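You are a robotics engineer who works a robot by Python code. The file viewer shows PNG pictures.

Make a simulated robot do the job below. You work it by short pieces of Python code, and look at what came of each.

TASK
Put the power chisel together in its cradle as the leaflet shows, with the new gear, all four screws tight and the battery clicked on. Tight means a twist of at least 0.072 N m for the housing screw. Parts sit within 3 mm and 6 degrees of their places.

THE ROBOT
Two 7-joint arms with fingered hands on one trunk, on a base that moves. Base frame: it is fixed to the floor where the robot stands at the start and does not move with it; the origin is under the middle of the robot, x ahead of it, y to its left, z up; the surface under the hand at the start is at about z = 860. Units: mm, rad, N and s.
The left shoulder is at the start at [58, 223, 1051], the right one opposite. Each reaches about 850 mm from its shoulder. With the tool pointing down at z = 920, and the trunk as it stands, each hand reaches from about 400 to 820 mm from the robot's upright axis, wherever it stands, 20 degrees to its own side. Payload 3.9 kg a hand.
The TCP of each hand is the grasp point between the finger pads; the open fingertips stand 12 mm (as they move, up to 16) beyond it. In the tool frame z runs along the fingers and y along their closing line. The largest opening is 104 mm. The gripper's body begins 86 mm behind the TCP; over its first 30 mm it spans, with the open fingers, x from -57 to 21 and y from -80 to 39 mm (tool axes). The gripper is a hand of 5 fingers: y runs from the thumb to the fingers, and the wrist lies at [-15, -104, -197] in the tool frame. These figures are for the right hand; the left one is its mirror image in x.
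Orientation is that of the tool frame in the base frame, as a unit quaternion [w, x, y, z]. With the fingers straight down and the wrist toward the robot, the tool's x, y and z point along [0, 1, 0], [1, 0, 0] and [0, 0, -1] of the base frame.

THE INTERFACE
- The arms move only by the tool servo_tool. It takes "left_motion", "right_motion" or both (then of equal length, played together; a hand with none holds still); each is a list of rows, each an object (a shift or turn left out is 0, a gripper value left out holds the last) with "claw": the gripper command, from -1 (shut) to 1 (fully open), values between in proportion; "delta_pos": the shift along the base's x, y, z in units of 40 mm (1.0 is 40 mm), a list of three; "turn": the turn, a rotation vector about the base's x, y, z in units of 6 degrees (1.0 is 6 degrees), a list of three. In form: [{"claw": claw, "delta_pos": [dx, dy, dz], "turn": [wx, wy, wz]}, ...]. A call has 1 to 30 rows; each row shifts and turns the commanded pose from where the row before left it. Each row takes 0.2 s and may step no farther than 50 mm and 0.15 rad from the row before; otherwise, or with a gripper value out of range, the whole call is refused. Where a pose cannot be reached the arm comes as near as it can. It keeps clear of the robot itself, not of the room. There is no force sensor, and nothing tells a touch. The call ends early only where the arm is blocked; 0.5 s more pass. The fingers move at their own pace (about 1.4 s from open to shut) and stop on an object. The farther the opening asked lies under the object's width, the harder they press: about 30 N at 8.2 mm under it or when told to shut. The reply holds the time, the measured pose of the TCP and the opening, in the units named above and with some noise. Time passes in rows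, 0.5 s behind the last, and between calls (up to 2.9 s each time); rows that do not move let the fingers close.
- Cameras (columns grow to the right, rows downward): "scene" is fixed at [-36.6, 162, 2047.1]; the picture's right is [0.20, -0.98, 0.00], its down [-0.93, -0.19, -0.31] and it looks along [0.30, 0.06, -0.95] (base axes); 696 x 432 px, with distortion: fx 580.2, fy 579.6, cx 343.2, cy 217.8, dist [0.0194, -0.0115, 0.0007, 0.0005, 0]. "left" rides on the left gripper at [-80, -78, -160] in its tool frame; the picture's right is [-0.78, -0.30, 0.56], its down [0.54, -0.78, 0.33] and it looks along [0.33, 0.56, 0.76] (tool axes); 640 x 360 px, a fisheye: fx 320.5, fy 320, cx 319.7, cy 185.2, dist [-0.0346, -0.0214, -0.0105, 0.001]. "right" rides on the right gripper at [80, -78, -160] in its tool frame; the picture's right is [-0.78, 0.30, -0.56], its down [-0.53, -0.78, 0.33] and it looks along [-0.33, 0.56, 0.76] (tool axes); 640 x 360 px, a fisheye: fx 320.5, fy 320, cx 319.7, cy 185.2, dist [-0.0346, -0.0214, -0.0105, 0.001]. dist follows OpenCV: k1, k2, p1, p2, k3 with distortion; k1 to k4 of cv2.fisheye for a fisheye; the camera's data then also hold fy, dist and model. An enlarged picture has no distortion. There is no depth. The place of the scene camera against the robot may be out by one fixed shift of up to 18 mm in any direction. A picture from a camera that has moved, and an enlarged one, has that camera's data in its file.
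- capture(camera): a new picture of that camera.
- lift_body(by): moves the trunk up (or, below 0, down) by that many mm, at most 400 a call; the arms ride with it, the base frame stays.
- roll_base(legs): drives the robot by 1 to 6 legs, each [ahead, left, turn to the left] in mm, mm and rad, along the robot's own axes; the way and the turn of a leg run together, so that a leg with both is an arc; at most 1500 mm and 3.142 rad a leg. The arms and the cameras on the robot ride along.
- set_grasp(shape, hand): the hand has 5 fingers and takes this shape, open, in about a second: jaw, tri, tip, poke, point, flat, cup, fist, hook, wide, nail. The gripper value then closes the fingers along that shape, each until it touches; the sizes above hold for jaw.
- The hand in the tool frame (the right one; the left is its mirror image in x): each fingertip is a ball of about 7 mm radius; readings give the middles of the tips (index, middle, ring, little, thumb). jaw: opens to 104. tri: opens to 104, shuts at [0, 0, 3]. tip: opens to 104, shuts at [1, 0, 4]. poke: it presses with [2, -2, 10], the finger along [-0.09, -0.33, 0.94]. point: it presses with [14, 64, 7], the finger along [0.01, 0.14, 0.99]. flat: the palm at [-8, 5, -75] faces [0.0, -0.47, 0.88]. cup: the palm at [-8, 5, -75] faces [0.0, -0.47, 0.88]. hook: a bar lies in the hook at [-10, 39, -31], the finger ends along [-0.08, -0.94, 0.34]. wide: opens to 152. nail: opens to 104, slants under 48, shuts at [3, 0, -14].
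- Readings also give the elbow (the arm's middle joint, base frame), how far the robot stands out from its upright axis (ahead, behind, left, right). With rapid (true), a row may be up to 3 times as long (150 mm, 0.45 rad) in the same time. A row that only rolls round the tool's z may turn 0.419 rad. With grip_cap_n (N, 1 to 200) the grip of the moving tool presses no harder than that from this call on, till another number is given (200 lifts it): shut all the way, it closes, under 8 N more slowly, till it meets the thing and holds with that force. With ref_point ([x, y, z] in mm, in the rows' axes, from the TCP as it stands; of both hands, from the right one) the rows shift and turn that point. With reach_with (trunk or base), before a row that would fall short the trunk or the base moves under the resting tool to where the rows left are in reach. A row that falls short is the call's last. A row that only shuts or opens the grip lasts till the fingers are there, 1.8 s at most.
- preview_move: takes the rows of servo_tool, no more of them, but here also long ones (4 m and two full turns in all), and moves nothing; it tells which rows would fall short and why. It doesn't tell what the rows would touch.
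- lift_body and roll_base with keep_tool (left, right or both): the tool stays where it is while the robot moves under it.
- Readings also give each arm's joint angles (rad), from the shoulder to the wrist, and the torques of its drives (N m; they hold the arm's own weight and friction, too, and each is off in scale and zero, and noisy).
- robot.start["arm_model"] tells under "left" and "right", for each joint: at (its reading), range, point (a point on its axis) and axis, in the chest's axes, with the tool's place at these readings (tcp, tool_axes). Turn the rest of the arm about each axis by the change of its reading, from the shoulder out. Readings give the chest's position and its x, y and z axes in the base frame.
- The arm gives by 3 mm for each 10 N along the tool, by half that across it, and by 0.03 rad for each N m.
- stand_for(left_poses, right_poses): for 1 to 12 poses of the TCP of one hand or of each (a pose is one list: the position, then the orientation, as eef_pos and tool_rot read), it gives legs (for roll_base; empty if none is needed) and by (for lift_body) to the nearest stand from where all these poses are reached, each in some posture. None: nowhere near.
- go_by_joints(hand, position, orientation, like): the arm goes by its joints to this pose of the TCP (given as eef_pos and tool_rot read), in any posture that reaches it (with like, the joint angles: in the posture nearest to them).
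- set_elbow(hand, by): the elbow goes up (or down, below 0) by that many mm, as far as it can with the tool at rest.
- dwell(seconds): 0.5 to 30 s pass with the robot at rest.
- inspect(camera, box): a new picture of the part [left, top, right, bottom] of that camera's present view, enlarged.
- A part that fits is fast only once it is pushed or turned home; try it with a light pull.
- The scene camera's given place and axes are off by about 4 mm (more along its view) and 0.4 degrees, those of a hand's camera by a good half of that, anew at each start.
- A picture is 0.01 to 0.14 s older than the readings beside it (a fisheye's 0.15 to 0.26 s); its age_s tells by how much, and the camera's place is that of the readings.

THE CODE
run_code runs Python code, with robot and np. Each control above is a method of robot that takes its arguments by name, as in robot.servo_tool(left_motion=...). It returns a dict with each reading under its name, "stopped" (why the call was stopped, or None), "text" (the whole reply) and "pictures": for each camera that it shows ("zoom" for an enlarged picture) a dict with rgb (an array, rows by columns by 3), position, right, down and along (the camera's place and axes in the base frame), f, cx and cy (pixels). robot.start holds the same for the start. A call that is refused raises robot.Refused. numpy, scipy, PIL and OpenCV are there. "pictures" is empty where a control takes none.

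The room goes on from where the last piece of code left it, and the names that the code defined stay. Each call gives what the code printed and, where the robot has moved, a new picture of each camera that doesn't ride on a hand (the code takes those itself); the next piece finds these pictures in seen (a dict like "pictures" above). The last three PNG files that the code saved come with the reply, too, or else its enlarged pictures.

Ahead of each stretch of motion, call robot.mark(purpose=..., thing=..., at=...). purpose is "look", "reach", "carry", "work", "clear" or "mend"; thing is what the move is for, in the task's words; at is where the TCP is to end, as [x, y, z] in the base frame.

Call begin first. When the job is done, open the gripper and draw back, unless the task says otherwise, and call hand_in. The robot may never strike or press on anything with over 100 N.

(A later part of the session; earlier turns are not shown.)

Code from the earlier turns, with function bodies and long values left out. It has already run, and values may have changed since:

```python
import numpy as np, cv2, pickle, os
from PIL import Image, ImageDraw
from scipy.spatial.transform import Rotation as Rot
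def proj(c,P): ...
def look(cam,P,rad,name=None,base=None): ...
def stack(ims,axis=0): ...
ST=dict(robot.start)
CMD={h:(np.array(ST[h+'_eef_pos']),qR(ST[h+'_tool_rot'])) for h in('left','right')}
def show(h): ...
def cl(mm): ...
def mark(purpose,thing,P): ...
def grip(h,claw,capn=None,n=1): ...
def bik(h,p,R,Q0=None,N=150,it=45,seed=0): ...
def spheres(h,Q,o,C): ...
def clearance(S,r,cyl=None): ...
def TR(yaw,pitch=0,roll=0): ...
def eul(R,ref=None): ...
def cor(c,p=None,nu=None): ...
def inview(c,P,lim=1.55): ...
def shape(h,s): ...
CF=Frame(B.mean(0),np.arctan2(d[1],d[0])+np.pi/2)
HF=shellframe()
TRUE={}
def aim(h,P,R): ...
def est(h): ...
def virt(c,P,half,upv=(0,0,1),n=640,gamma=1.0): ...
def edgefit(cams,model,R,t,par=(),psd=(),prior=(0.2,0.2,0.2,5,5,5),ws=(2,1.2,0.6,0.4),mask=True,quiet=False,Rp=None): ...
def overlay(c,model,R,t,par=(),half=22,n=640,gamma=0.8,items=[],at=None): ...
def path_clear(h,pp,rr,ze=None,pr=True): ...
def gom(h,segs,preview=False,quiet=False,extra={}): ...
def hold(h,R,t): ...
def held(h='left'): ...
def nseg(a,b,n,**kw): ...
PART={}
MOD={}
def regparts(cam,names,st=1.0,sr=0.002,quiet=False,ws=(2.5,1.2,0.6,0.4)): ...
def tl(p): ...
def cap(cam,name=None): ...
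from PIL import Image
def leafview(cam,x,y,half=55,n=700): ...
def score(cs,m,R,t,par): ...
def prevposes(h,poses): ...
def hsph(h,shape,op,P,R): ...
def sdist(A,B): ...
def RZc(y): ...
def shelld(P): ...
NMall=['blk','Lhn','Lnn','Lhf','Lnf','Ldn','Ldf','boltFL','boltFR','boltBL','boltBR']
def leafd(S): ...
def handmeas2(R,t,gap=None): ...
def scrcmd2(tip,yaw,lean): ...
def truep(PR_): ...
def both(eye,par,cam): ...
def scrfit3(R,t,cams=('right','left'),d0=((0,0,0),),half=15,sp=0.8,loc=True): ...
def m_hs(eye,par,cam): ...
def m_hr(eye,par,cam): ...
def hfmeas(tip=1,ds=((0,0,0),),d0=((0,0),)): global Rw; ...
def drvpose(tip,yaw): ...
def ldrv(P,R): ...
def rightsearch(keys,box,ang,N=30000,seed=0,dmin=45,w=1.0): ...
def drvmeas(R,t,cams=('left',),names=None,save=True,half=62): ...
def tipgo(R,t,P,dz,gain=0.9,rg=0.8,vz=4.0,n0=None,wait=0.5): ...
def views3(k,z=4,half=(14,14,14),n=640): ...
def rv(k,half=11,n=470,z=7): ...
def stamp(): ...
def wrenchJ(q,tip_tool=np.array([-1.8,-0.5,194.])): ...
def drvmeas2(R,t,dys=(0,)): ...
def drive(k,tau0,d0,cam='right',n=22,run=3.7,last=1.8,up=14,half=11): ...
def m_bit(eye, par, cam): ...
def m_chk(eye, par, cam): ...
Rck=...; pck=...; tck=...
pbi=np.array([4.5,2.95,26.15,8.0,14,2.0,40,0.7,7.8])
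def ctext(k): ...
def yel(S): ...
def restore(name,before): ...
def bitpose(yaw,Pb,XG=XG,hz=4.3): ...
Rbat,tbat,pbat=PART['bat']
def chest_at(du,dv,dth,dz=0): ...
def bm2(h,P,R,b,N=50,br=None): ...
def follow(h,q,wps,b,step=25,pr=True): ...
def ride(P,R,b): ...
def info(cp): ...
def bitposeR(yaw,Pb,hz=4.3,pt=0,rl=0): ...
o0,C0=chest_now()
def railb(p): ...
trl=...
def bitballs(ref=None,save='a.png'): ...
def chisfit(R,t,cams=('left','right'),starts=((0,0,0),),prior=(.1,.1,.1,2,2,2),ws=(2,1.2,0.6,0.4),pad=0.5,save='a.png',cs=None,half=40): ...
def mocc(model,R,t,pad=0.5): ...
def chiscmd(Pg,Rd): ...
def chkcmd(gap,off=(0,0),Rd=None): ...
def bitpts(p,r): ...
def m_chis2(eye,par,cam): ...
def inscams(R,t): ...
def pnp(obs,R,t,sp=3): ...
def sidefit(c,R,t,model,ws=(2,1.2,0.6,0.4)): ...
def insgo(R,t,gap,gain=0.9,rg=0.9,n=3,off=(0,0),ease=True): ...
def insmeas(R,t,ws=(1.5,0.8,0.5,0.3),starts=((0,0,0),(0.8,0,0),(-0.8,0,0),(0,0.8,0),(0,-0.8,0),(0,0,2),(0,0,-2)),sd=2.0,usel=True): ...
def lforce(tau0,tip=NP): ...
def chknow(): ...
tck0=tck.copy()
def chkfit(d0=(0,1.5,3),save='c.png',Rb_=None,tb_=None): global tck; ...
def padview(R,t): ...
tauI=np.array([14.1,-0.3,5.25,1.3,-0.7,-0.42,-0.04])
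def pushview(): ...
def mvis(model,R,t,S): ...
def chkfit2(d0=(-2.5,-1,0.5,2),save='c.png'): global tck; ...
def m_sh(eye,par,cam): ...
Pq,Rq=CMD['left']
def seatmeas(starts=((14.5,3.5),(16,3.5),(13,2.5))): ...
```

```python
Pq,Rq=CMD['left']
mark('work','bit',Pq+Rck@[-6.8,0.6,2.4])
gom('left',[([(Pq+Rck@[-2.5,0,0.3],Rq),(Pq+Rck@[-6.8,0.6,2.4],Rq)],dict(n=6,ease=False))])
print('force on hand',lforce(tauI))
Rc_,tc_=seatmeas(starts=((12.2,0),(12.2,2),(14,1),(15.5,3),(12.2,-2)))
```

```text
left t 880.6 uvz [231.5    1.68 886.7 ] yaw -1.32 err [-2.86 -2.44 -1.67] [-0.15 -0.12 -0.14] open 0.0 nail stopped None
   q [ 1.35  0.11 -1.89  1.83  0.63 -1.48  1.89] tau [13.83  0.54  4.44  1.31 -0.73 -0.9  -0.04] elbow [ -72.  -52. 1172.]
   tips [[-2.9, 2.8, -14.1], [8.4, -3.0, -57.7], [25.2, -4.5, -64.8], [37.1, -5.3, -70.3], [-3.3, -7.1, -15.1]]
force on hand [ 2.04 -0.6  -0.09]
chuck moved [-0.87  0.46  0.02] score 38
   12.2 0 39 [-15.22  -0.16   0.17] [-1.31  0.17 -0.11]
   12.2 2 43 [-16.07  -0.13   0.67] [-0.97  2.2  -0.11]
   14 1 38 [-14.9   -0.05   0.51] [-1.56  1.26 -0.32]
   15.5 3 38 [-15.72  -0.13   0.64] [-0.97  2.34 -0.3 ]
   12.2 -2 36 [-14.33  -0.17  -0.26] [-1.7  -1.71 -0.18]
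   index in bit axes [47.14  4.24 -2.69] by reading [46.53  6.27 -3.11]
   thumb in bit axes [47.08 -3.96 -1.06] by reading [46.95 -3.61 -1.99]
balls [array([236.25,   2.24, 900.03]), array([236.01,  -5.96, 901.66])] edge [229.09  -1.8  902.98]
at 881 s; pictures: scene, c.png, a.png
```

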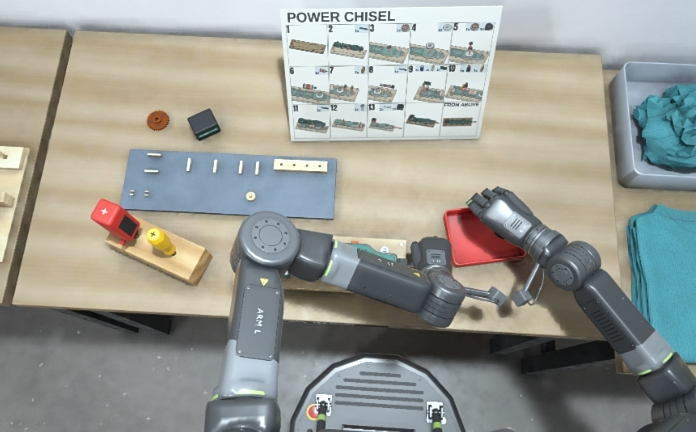

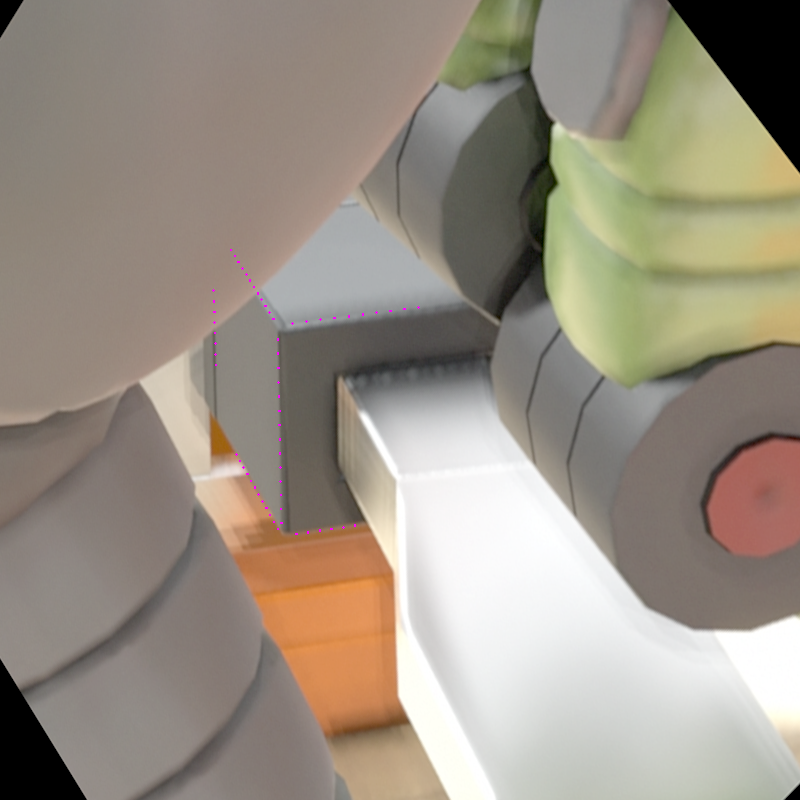

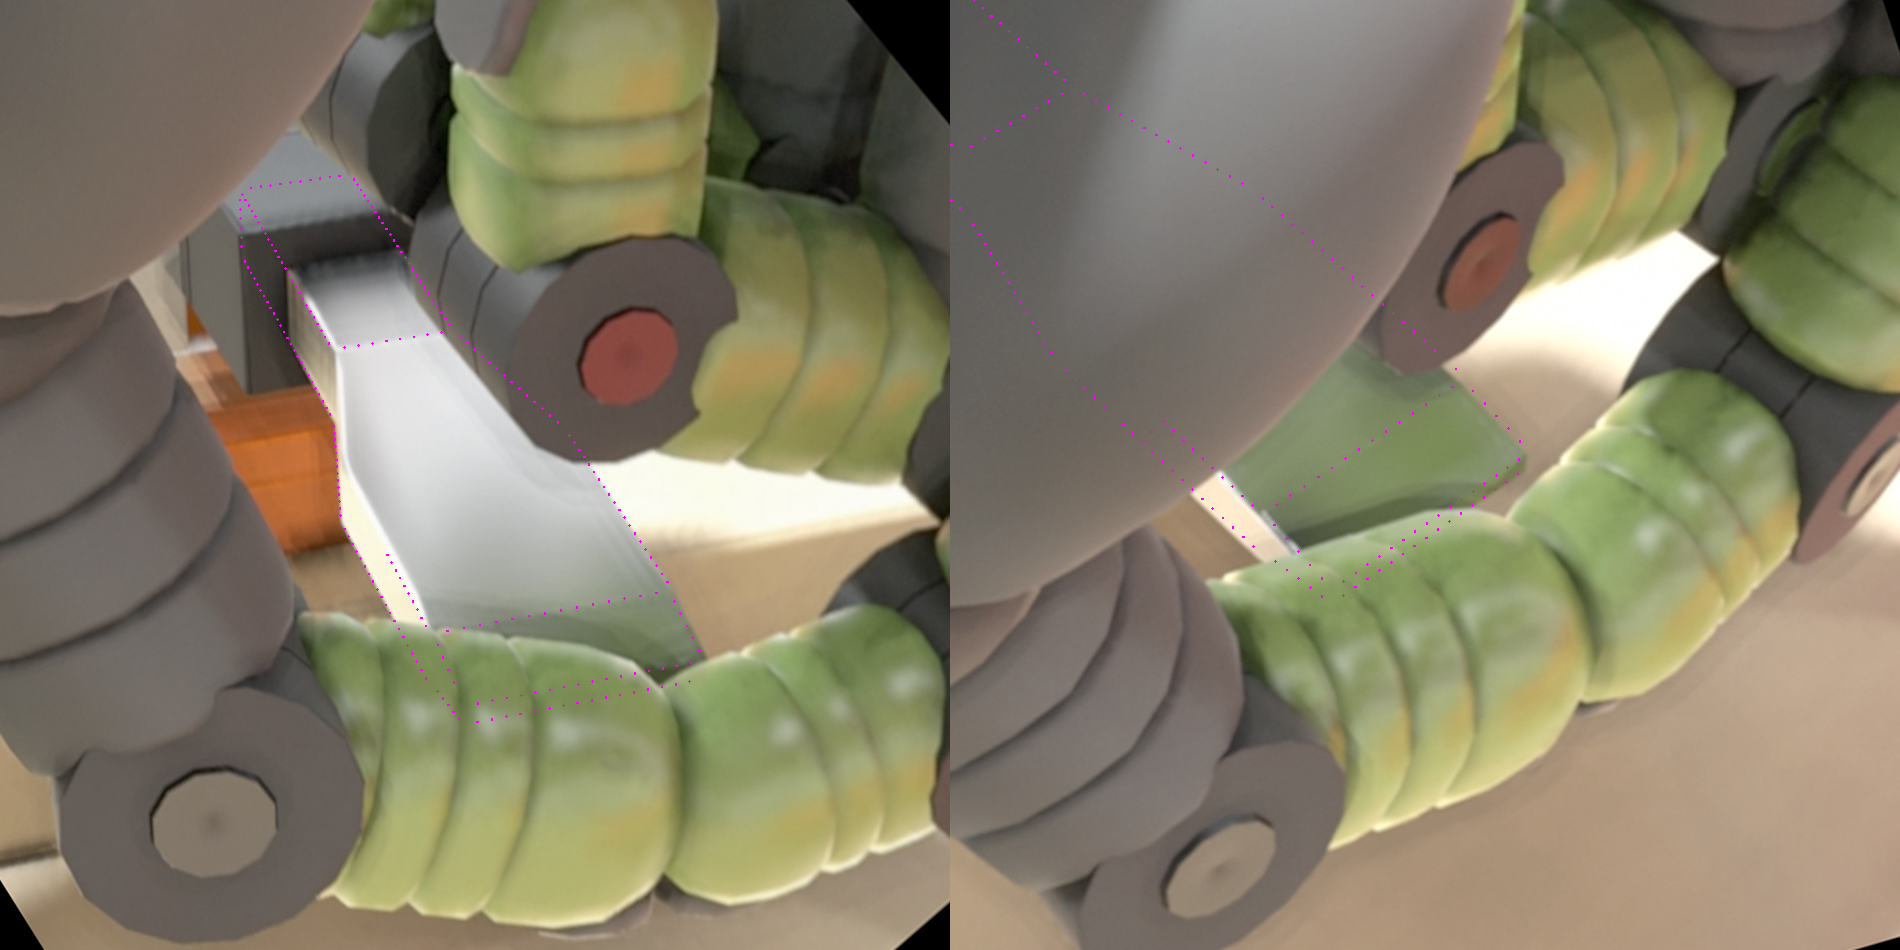

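```python
def m_rbox(eye,par,cam):
    """rounded box on z=0 with its label on the -y face"""
    Lx,Ly,Lz,r,lx,l0,l1=par; c=np.array([0,0,Lz/2]); hs=np.array([Lx,Ly,Lz])/2-r; E=[]
    for a in range(3):
        b,d=(a+1)%3,(a+2)%3
        for sb in(-1,1):
            for sd_ in(-1,1):
                q=c.copy(); q[b]+=sb*hs[b]; q[d]+=sd_*hs[d]; e=eye-q; D=np.hypot(e[b],e[d]); th=np.arctan2(e[d],e[b])
                for s in(-1,1):
                    an=th+s*np.arccos(r/D); n=np.zeros(3); n[b],n[d]=np.cos(an),np.sin(an)
                    if n[b]*sb>0 and n[d]*sd_>0:
                        p0=q+r*n; p1=p0.copy(); p0[a]=c[a]-hs[a]; p1[a]=c[a]+hs[a]
                        E.append(nseg(p0,p1,int((24,20,18)[a]),wt=0.35 if n[2]<-0.2 else 1))
    if eye[1]<-Ly/2-15:
        y=-Ly/2-0.05; E+=[nseg([-lx,y,l0],[lx,y,l0],22),nseg([-lx,y,l1],[lx,y,l1],22),nseg([-lx,y,l0],[-lx,y,l1],8),nseg([lx,y,l0],[lx,y,l1],8)]
    return E
regparts('left',['boltFR','blk'],quiet=True); regparts('right',['blk','boltBR','boltFR','Lnn','Lnf'],quiet=True)
BATV={c:cor(look(c,tbat+[0,0,20],48)) for c in('scene','left','right')}
pb2=np.array([55.5,46,41,3,21,16,25.5])
stack([overlay(c,m_rbox,RZc(30.4),np.r_[tbat[:2],859.7],pb2,half=42,n=640,at=tbat+[0,0,20],gamma=0.6) for c in BATV.values()],1).save('a.png')
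for pt in(0,5,10):
    print(pt,[(round(float(m),2),None if q is None else q.round(1).tolist()) for m,q in(bm2('left',P,R,(0,0,0)) for P,R in((tbat+[0,0,26],TR(30.4,pt)),(trl+[0,0,26],TR(0,pt))))])
```

```text
0 [(0.38, [1.4, 0.5, -1.9, 0.4, 1.5, -0.7, 0.7]), (0.23, [0.1, 0.9, -0.2, 2.3, -2.5, 1.4, -2.5])]
5 [(-1.0, None), (0.28, [0.1, 0.7, -0.1, 2.2, -2.5, 1.6, -2.7])]
10 [(-1.0, None), (0.33, [0.3, 0.9, -0.3, 2.2, -2.4, 1.6, -2.5])]
at 881 s; pictures: a.png
```

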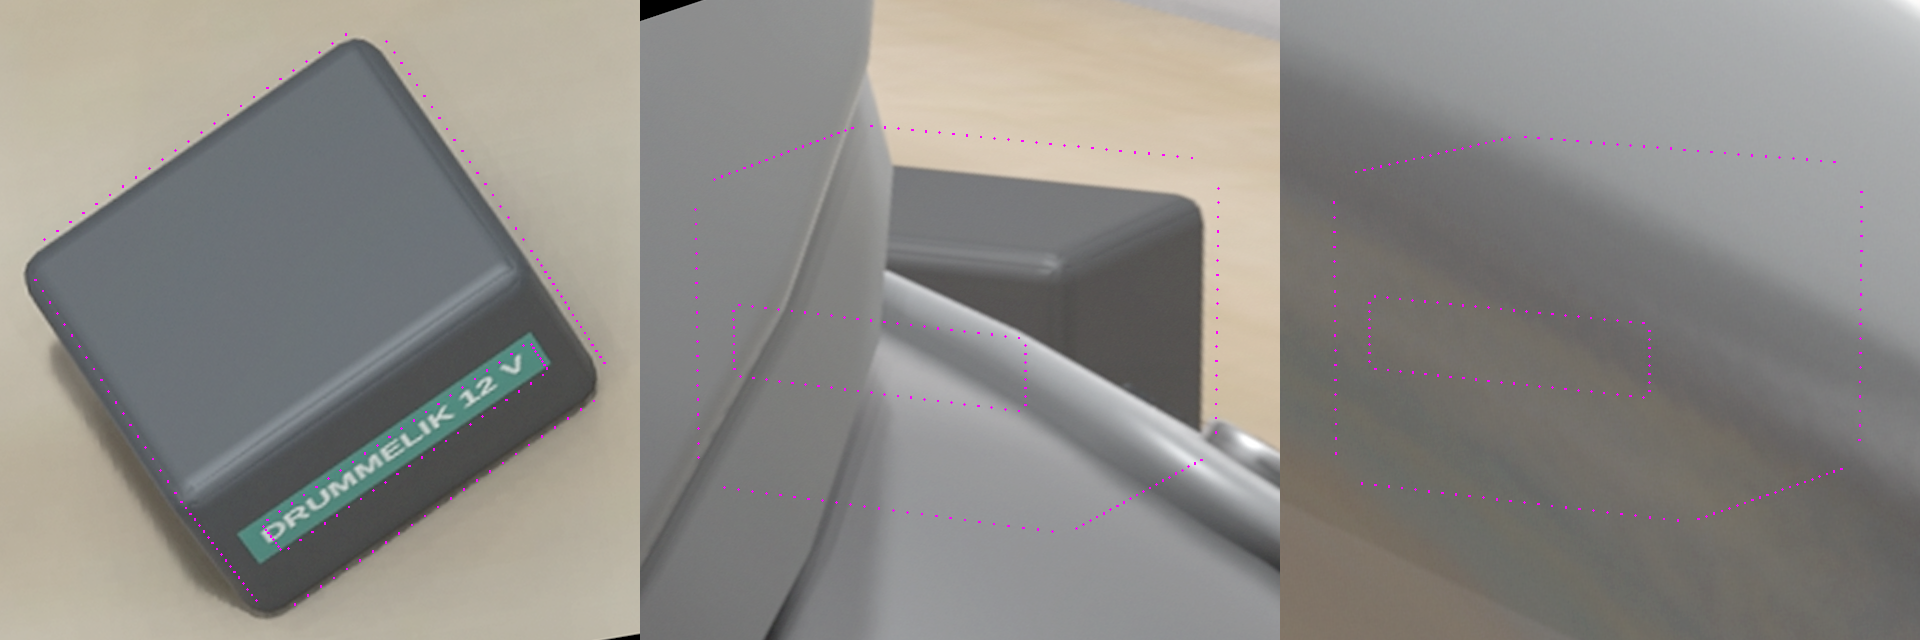

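```python
Pq,Rq=CMD['left']
segs=[([(Pq+Rck@[9,0,0],Rq)],dict(n=2)),([(Pq+Rck@[11,3,22],Rq),(CF.w([225,25,955]),TR(0)),(CF.w([130,75,1000]),TR(4)),(CF.w([0,130,1015]),TR(12))],dict(vmax=32))]
pl,rl_=gom('left',segs,preview=True); ol=path_clear('left',pl,rl_)
SR_=hsph('right','tip',14,*est('right'))
BP_=tck+np.array([[x,y,-0.04*x] for x in range(0,53,2) for y in(-7,0,7)])@Rck.T
print('hands',[round(float(sdist(hsph('left','nail',2,p+TRUE['left'][0],r),SR_))) for p,r in zip(pl,rl_)])
print('bit',[round(float(sdist(hsph('left','nail',2,p+TRUE['left'][0],r),np.c_[BP_,np.full(len(BP_),1.0)]))) for p,r in zip(pl,rl_)])
print('shell',[round(float((shelld(S[:,:3])-S[:,3]).min())) for S in(hsph('left','nail',2,p+TRUE['left'][0],r) for p,r in zip(pl,rl_))])
```

```text
14 rows: every row is in reach
clr [179. 182. 185. 189. 191. 186. 178. 169. 163. 158. 156. 156. 158. 160. 161.] 
margin [0.51 0.5  0.48 0.48 0.49 0.48 0.49 0.51 0.53 0.56 0.57 0.58 0.6  0.62 0.63] 
elbow z [1172. 1171. 1171. 1179. 1197. 1213. 1225. 1234. 1241. 1246. 1250. 1253. 1255. 1256. 1256.] 
q end [ 1.6   0.74 -1.73  1.88  0.9  -1.33  1.49]
hands [28, 24, 21, 30, 45, 55, 74, 100, 128, 153, 168, 186, 207, 222, 230]
bit [-3, 1, 5, 12, 35, 57, 76, 90, 106, 125, 146, 170, 195, 214, 223]
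shell [30, 34, 39, 46, 61, 73, 71, 74, 83, 91, 96, 105, 112, 119, 123]
at 881 s; pictures: scene
```

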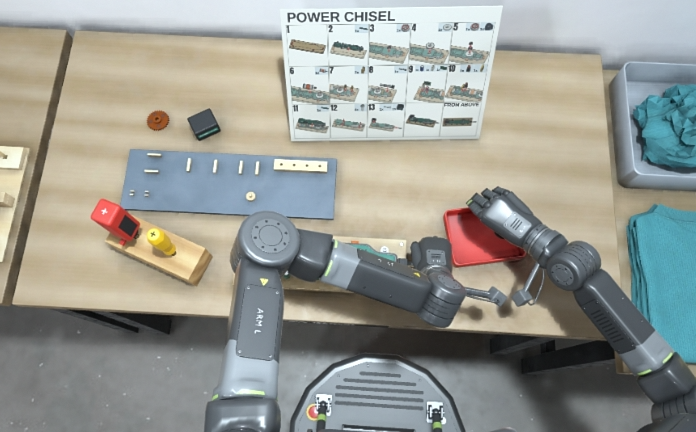

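```python
segs[0]=([(Pq+Rck@[10,0,0],Rq)],dict(n=3))
mark('clear','bit',CF.w([0,130,1015])); gom('left',segs,extra={'grip_cap_n':200} if False else {})
mark('reach','battery',tbat+[0,0,26]); shape('left','tri'); show('left')
regparts('left',['boltFR','boltBR','boltFL','boltBL','blk','rail'])
def bitfinal():
    global tck
    base=regparts('right',['blk','boltBR','boltFR','Lnn','Lnf','rail']); cr=cor(look('right',tck+Rck@[18,0,0],50,base=base)); cr.update({a:cor(base)[a] for a in('position','right','down','along')})
    cs=[cr,cor(look('scene',tck+Rck@[18,0,0],48))]
    def m_out(eye,par,cam):
        out=[]
        for e in m_chis2(eye,par,cam):
            ok=e['P'][:,0]>-11
            if ok.sum()>=2: e=dict(e); e['P']=e['P'][ok]; e['T']=e['T'][ok]; out.append(e)
        return out
    def m_ck2(eye,par,cam): return m_chk(eye,par,cam)[:-4] if eye[0]>20 else m_chk(eye,par,cam)
    Rk,tk,_=edgefit(cs,m_ck2,Rck,tck,pck,psd=[1e-3]*6,prior=(.01,.005,.005,1.5,.6,.2),ws=(1.5,0.8,0.5,0.3),mask=False,quiet=True)
    R2,t2,_=edgefit(cs,m_out,Rck@Rot.from_euler('ZY',[-1,2.3],degrees=True).as_matrix(),tk+Rck@[12.3,0,-0.5],pbi,psd=[.005]*9,prior=(.04,.03,.03,1.5,1,1),ws=(2,1.2,0.6,0.4),mask=False,quiet=True)
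    print('plunger from its place',Rck.T@(tk-tck0),'| shank end in chuck',Rck.T@(t2+R2@[-28.2,0,0]-tk),'ypr',eul(R2,Rck),'edge',CF.l(t2+R2@[40,0,0]))
    ims=[]
    for c in cs:
        v=virt(c,tk+Rck@[18,0,0],42 if c['cam']=='scene' else 30,n=950,gamma=0.7,upv=(0,0,1) if c['cam']!='scene' else CF.R[:,1]); I=Image.fromarray(v['rgb']); d=ImageDraw.Draw(I)
        for m,R,t,p in((m_ck2,Rk,tk,pck),(m_out,R2,t2,pbi)):
            for e in m(R.T@(c['position']-t),p,c['cam']):
                for x,y in proj(v,e['P']@R.T+t): d.ellipse([x-.8,y-.8,x+.8,y+.8],fill=(255,0,255))
        ims.append(I)
    stack(ims,1).save('a.png'); return R2,t2
BITF=bitfinal()
BATV={c:cor(look(c,tbat+[0,0,20],48)) for c in('scene','left','right')}
stack([overlay(c,m_rbox,RZc(30.4),np.r_[tbat[:2],859.7],pb2,half=42,n=640,at=tbat+[0,0,20],gamma=0.6) for c in BATV.values()],1).save('b.png')
```

```text
left t 884.8 uvz [  -3.69  127.32 1014.6 ] yaw 11.91 err [-3.69 -2.68 -0.4 ] [-0.32 -0.17 -0.09] open 0.0 nail stopped None
   q [ 1.6   0.74 -1.73  1.9   0.9  -1.33  1.5 ] tau [14.27  0.31  5.77 -0.34 -0.76 -0.02 -0.07] elbow [-265. -118. 1260.]
   tips [[-2.9, 2.8, -14.1], [8.4, -3.0, -57.7], [25.2, -4.5, -64.8], [37.1, -5.3, -70.3], [-3.3, -7.1, -15.1]]
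left t 885.7 uvz [  -4.04  127.67 1014.4 ] yaw 11.91 err [-4.04 -2.33 -0.6 ] [-0.32 -0.01 -0.09] open 96.7 tri stopped None
   q [ 1.6   0.74 -1.73  1.9   0.9  -1.33  1.49] tau [14.96  0.45  5.75  0.03 -0.78 -0.08 -0.03] elbow [-265. -118. 1260.]
   tips [[-7.4, 54.7, 4.2], [9.5, 54.5, 4.2], [25.1, -6.9, -56.7], [36.4, -7.4, -65.3], [-1.5, -54.7, 2.4]]
  left true [  -2.92  128.   1014.  ] yaw 11.89 true-cmd [-2.92 -2.   -1.  ] boltBR 50/50 boltBL 36/50 blk 241/260
  right true [307.04 113.38 945.04] yaw 64.40 true-cmd [0.55 1.08 0.05] blk 256/260 boltBR 50/50 boltFR 49/50 Lnn 83/123 Lnf 66/107
plunger from its place [-0.87  0.45 -0.02] | shank end in chuck [-15.72   0.28   0.18] ypr [-1.81  2.37 -0.51] edge [229.41  -2.42 902.24]
at 886 s; pictures: scene, a.png, b.png
```

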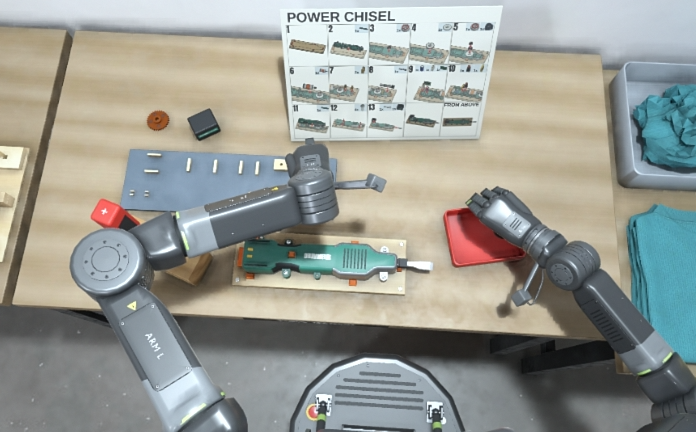

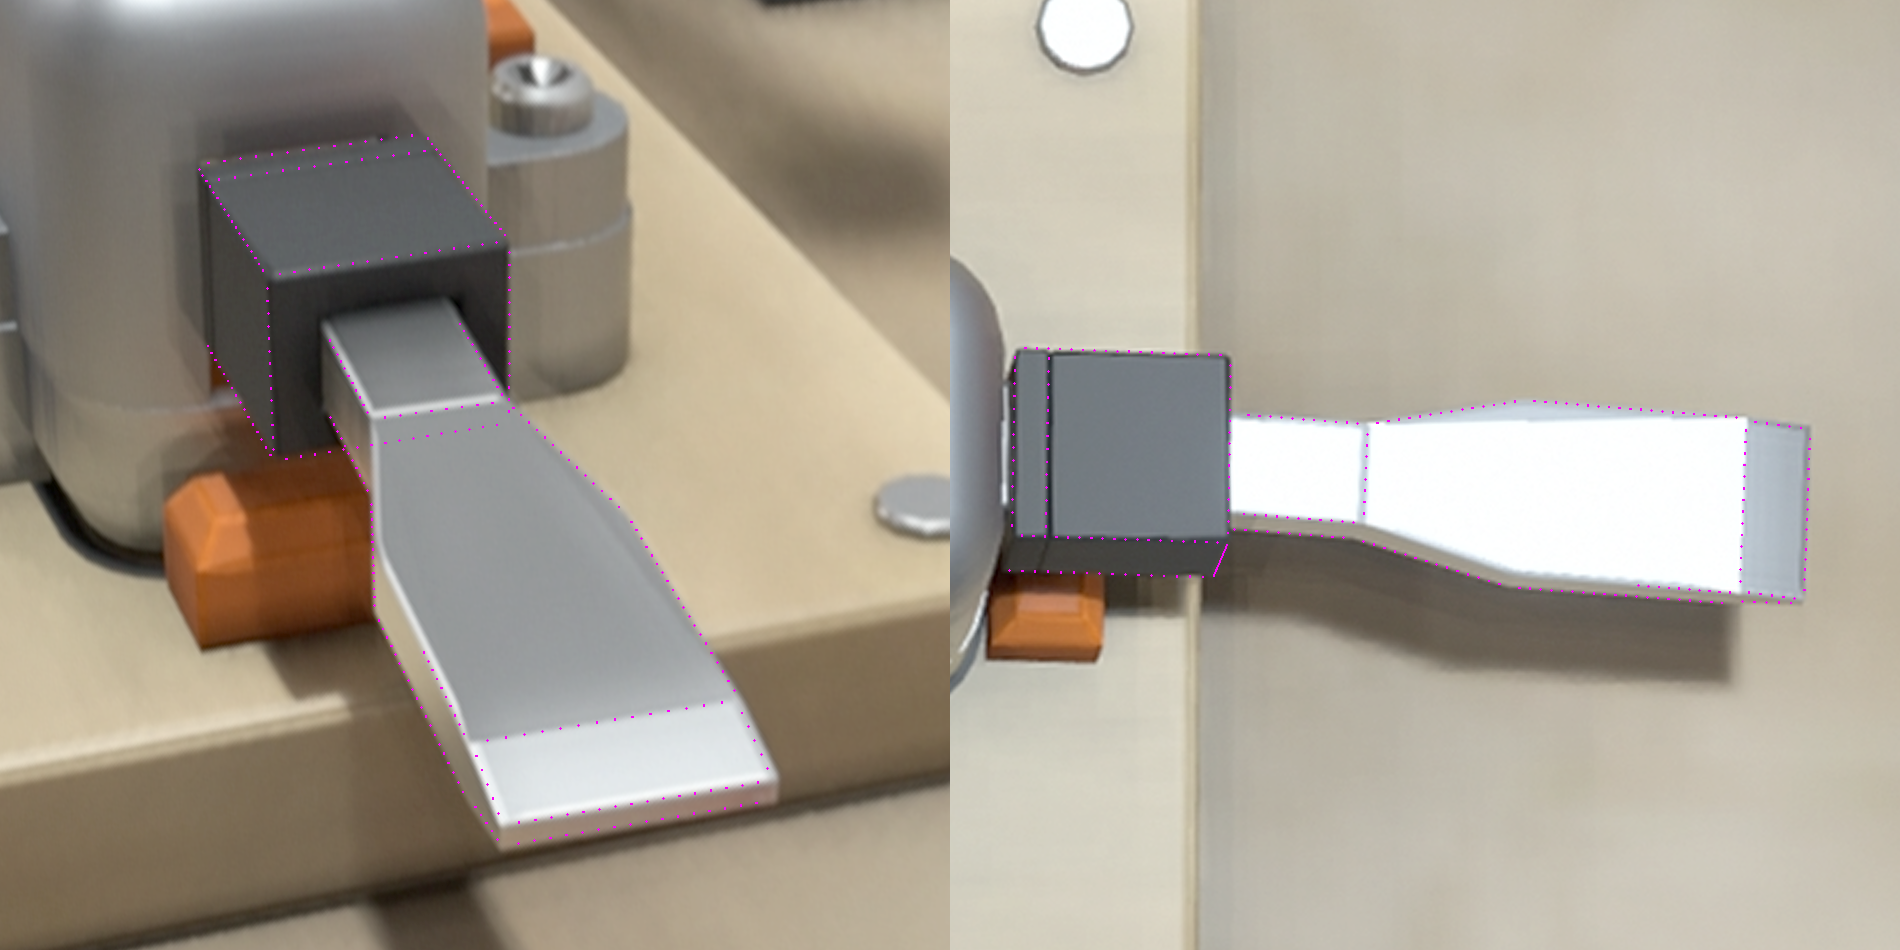

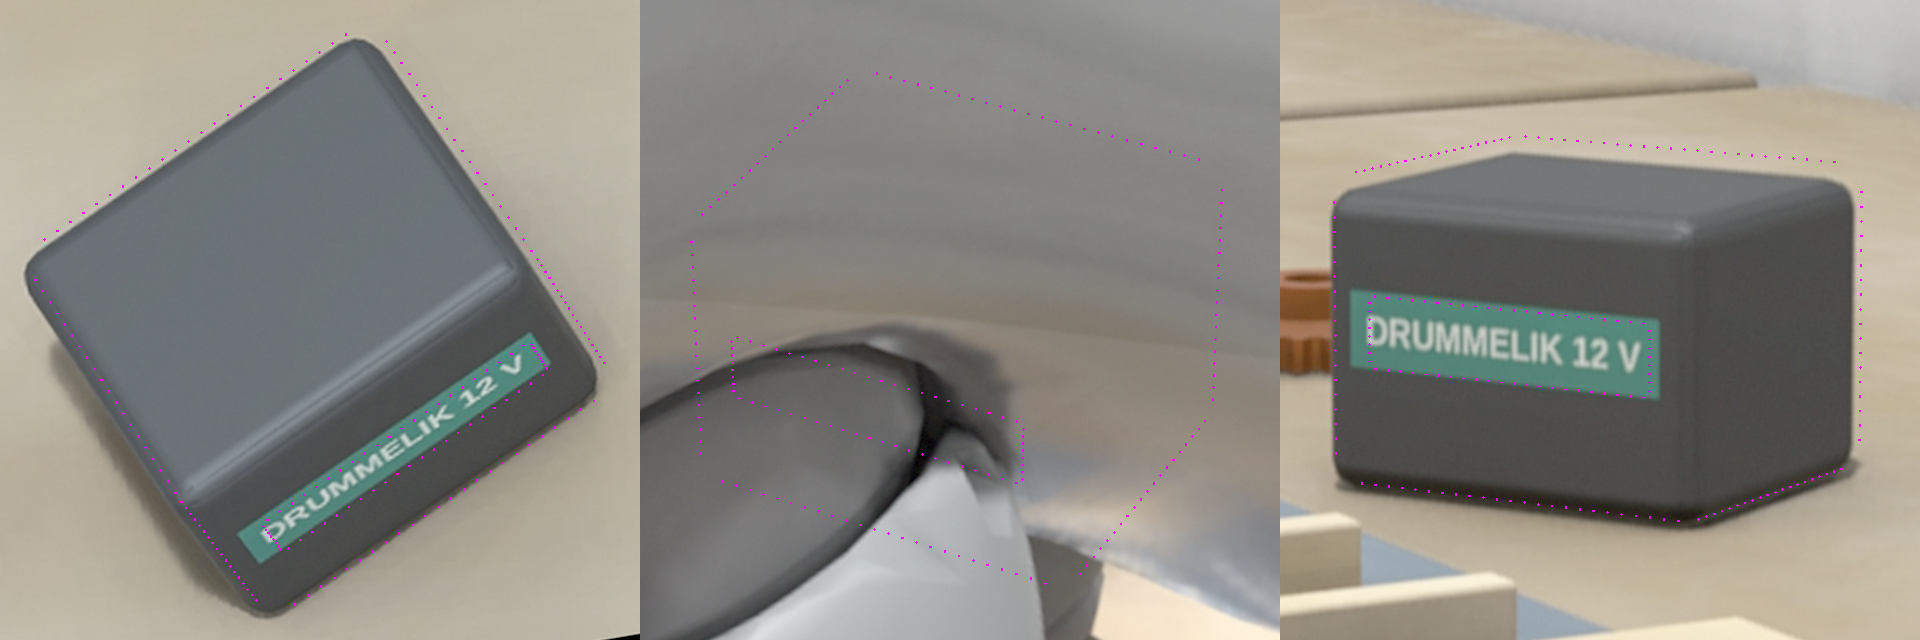

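```python
cs=[BATV['scene'],BATV['right']]
pb2=np.array([55.5,45.5,38.7,3,23,16,25.8])
Rba,tba,pb2=edgefit(cs,m_rbox,RZc(30.4),np.r_[tbat[:2],859.7]-CF.R@[0.8,0.5,0],pb2,psd=[1,1,1,.4,1,.6,.6],prior=(.002,.002,.03,1.5,1.5,.2),ws=(2.5,1.5,0.8,0.5,0.35),mask=False)
stack([overlay(c,m_rbox,Rba,tba,pb2,half=42,n=900,at=tba+[0,0,20],gamma=0.6) for c in cs],1).save('a.png')
PART['bat']=(Rba,tba,pb2); MOD['bat']=m_rbox
GZ=21.0  # tips' middle above the battery's foot
yb=eul(Rba)[0]; RGb=TR(yb); PGb=tba+[0,0,GZ+3.6]
segs=[([aim('left',CF.w([-150,205,1010]),TR(22)),aim('left',PGb+CF.R@[12,-8,72],TR(yb-1)),aim('left',PGb+[0,0,36],RGb)],dict(vmax=32,claw=cl(66)))]
pl,rl_=gom('left',segs,preview=True); ol=path_clear('left',pl,rl_)
print('leaflet',[round(float(leafd(hsph('left','tri',96,p,r)))) for p,r in zip(pl,rl_)])
prevposes('left',[(PGb,RGb)]) if False else None
Q=bik('left',C0.T@(PGb-o0),C0.T@RGb,N=300,it=30); S,r=spheres('left',Q,o0,C0); c=clearance(S,r); ok=Q[:,4]>0; print('elbow z',S[ok,5,2].min(),S[ok,5,2].max(),'least clr',c[ok].min())
pg=gom('left',segs+[([aim('left',PGb,RGb)],dict(n=3))],preview=True)
```

```text
fit [-280.53  298.39  859.58] ypr [30.77  0.01 -0.04] par [55.77 46.21 38.88  3.87 23.1  15.96 26.13] sd [0.1  0.08 0.1 ] [0.07 0.05 0.17 0.1  0.12 0.18 0.2  0.06 0.18 0.18] inliers ['150/184', '136/184']
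13 rows: every row is in reach
clr [161. 162. 150. 138. 129. 125. 127. 132. 131. 121. 111.  99.  86.  80.] 
margin [0.63 0.65 0.7  0.76 0.8  0.83 0.83 0.83 0.84 0.84 0.85 0.71 0.58 0.52] 
elbow z [1256. 1256. 1256. 1256. 1255. 1254. 1253. 1250. 1245. 1238. 1228. 1214. 1200. 1193.] 
q end [ 1.37  0.56 -1.68  0.55  1.22 -0.78  0.76]
leaflet [148, 141, 127, 113, 101, 98, 103, 114, 130, 149, 143, 127, 117, 113]
elbow z 1125.1039808638084 1194.9647187888645 least clr 46.89107771707313
16 rows: every row is in reach
at 886 s; pictures: scene, a.png
```

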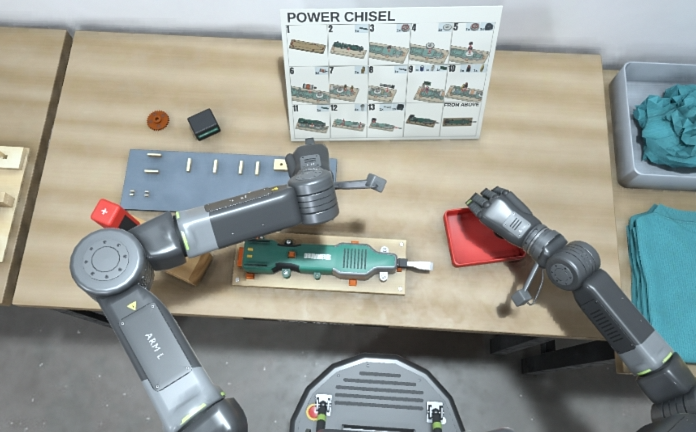

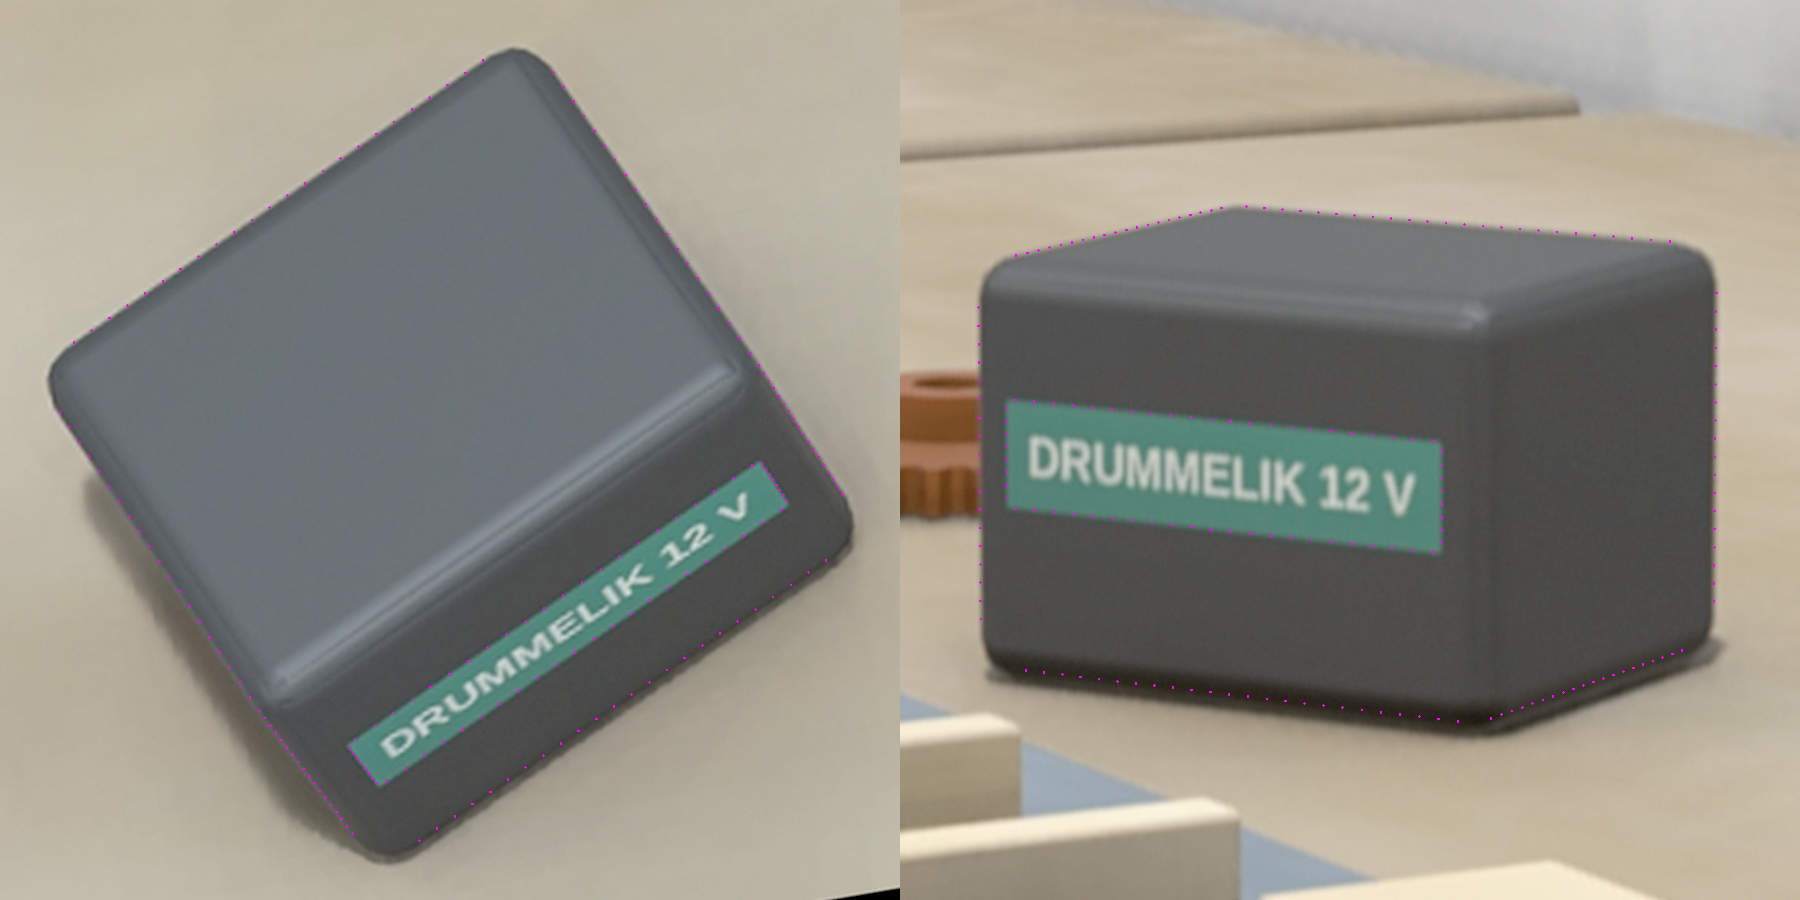

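```python
GZ=24.0; PGb=tba+[0,0,GZ+3.6]
segs=[([aim('left',CF.w([-150,205,1010]),TR(22)),aim('left',PGb+CF.R@[12,-8,68],TR(yb-1)),aim('left',PGb+[0,0,30],RGb)],dict(vmax=32,claw=cl(66)))]
gom('left',segs)
bl=cap('left'); print([k for k in NMall+['rail','bat'] if inview(cor(bl),PART[k][1],1.9)])
def mhand(model,R,t,op,pad=1.0):
    pe_,Re_=est('left'); S=hsph('left','tri',op,pe_,Re_).copy(); S[:,3]+=pad; return mvis(model,R,t,S)
MOD['bat']=mhand(m_rbox,Rba,tba,66)
regparts('left',['bat','blk'],st=2,ws=(4,2.5,1.2,0.6,0.4)); MOD['bat']=m_rbox
pe_,Re_=est('left'); print('tcp in battery',Rba.T@(pe_-tba),eul(Re_@np.diag([-1,1,-1.]),Rba)); print([ (Rba.T@(pe_+Re_@np.array(f)-tba)).round(1) for f in ST['left_fingertips']])
stack([overlay(cor(look(c,tba+[0,0,30],62)),m_rbox,Rba,tba,pb2,half=56,n=900,at=tba+[0,0,30],gamma=0.6) for c in('left','right')],1).save('a.png')
```

```text
left t 889.6 uvz [-280.14  297.14  916.8 ] yaw 30.79 err [-2.54 -3.25 -1.38] [-0.18 -0.09 -0.09] open 65.1 tri stopped None
   q [ 1.37  0.6  -1.67  0.62  1.18 -0.79  0.8 ] tau [18.59  2.41  2.76 -0.71 -0.38  0.32 -0.03] elbow [-225.  -95. 1190.]
   tips [[-9.7, 40.0, 3.7], [9.0, 39.8, 3.9], [24.9, -6.8, -54.7], [35.8, -8.1, -62.2], [0.2, -41.1, 4.0]]
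['bat']
  left true [-281.09  298.25  914.68] yaw 30.75 true-cmd [-3.49 -2.14 -3.51] bat 108/135
tcp in battery [-0.56  0.13 55.1 ] [-0.02  0.09  0.18]
[array([ 9.1, 40.1, 51.5]), array([-9.6, 39.9, 51.3]), array([-25.4,  -6.8, 109.8]), array([-36.3,  -8.2, 117.3]), array([ -0.8, -41. ,  51. ])]
at 890 s; pictures: scene, a.png
```

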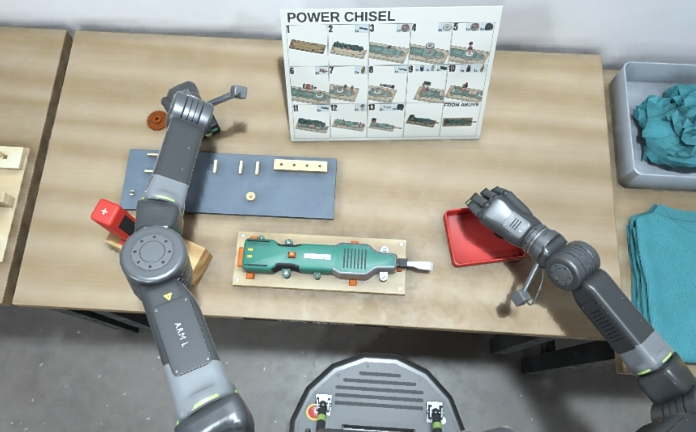

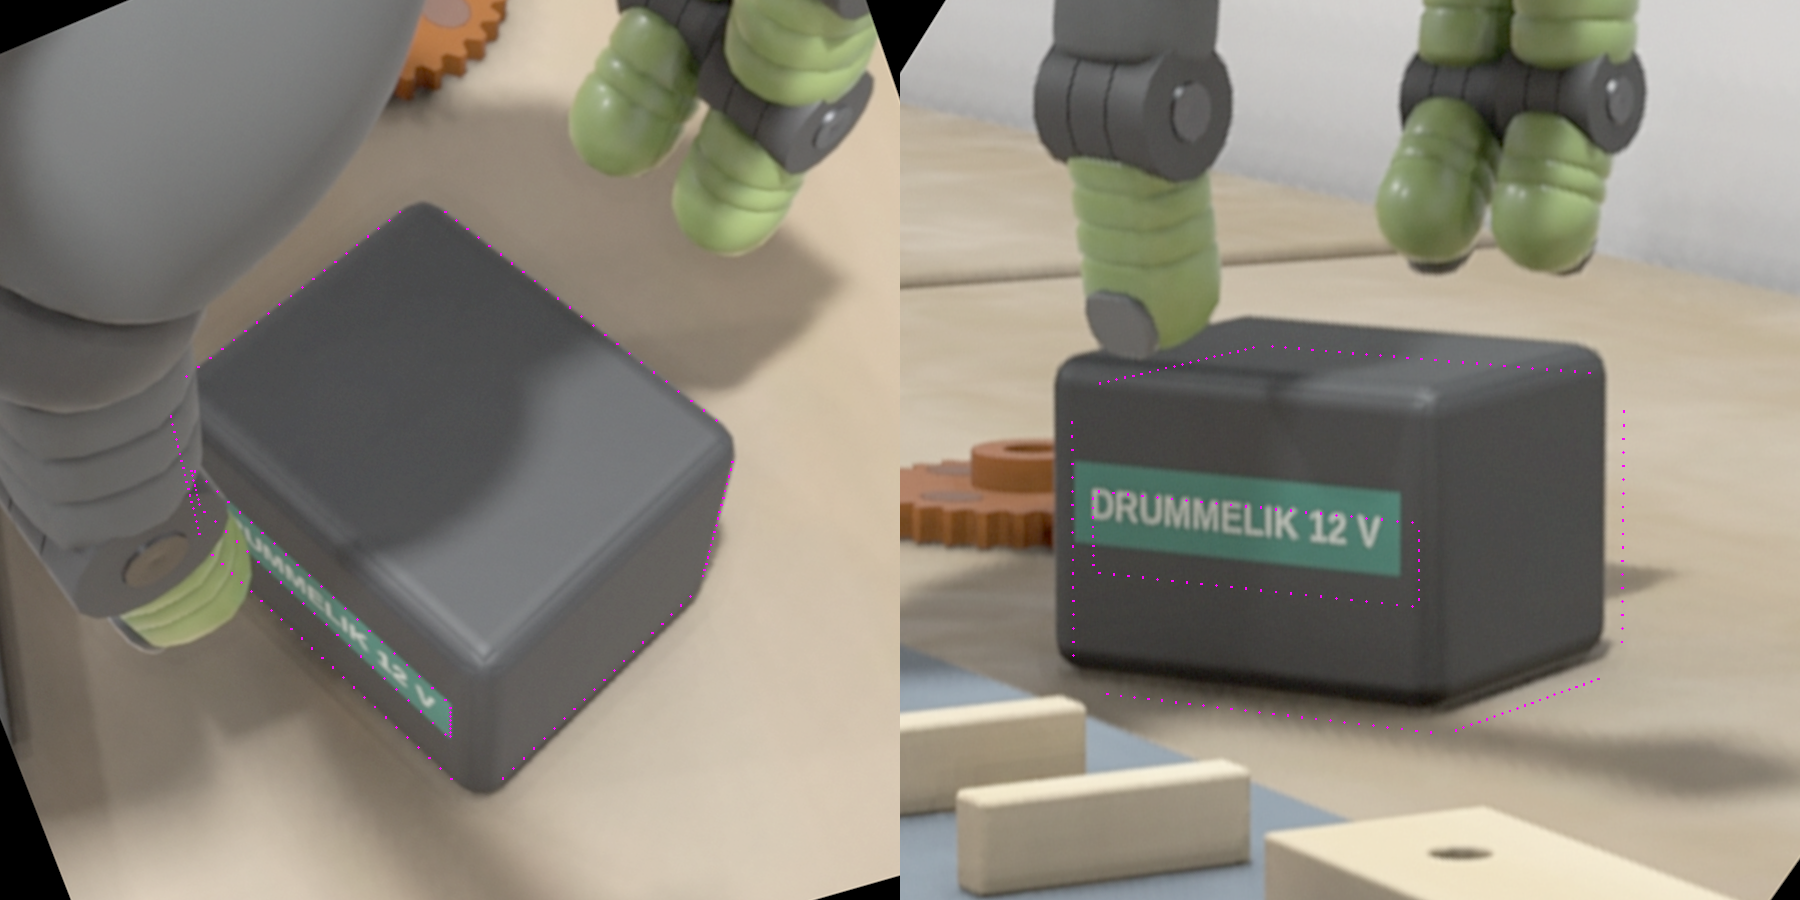

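```python
PG_,RG_=aim('left',PGb,RGb)
gom('left',[([(PG_,RG_)],dict(n=3,claw=cl(60)))],quiet=True,extra={'grip_cap_n':200})
grip('left',cl(36),200)
hold('left',Rba,tba)
def batfit(R,t,cams=('left',),starts=((0,0,0),),prior=(.05,.05,.05,2,2,2),ws=(2.5,1.5,0.8,0.4),cs=None,save='a.png',extra=None):
    if cs is None: cs=[cor(look(c,t+R@[0,0,20],50)) for c in cams]
    best=None
    for s in starts:
        R1=R@Rot.from_euler('ZYX',s,degrees=True).as_matrix(); t1=t+R@[0,0,24]-R1@[0,0,24]; mo=mhand(m_rbox,R1,t1,ST['left_opening'])
        if extra: mo=extra(mo,R1,t1)
        R2,t2,_=edgefit(cs,mo,R1,t1,pb2,psd=[.005]*7,prior=prior,ws=ws,mask=False,quiet=True); sc=score(cs,mo,R2,t2,pb2)
        if best is None or sc>best[0]: best=(sc,R2,t2,mo)
    sc,R2,t2,mo=best; pe_,Re_=est('left'); print('t %.1f score %.0f'%(ST['time'],sc),'battery',CF.l(t2),eul(R2),'tcp in battery',R2.T@(pe_-t2),eul(Re_@np.diag([-1,1,-1.]),R2),'open',ST['left_opening'])
    stack([overlay(c,mo,R2,t2,pb2,half=44,n=min(950,1900//len(cs)),at=t2+R2@[0,0,18],gamma=0.6) for c in cs],1).save(save); return R2,t2
Pq,Rq=CMD['left']; mark('carry','battery',trl+[0,0,27.6])
gom('left',[([(Pq+[0,0,25],Rq)],dict(n=3))])
base=regparts('right',['blk','boltBR','boltFR','Lnn','Lnf'],quiet=True)
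Rb_,tb_=batfit(*held('left'),cams=('left',),prior=(.05,.05,.05,3,3,3),ws=(4,2.5,1.5,0.8,0.4),starts=((0,0,0),(0,0,3),(0,0,-3)))
```

```text
left t 892.2 uvz [-279.25  297.72  889.3 ] yaw 30.79 err [-2.21 -2.81 -1.39] [-0.05 -0.25 -0.11] open 37.6 tri stopped None
   q [ 1.31  0.54 -1.64  0.51  1.2  -0.74  0.75] tau [18.64  1.65  2.33 -0.88 -0.21  0.37 -0.07] elbow [-208.  -93. 1174.]
   tips [[-8.8, 28.1, 4.1], [8.1, 28.2, 3.3], [25.1, -7.2, -60.2], [36.3, -7.4, -67.0], [0.2, -26.8, 3.7]]
left t 893.4 uvz [-279.6   297.37  914.1 ] yaw 30.79 err [-2.56 -3.16 -1.59] [-0.05 -0.25 -0.11] open 38.8 tri stopped None
   q [ 1.36  0.59 -1.64  0.59  1.17 -0.79  0.78] tau [19.28  2.29  3.02 -0.54 -0.45  0.58  0.  ] elbow [-225.  -96. 1188.]
   tips [[-8.8, 28.1, 4.1], [8.7, 28.0, 3.6], [25.4, -4.1, -64.8], [37.8, -5.8, -70.7], [0.7, -27.9, 2.7]]
t 893.4 score 58 battery [-279.5   298.5   884.58] [30.45 -1.9  -0.33] tcp in battery [-0.03  0.27 27.62] [0.33 1.9  0.34] open 38.8
at 893 s; pictures: scene, a.png
```

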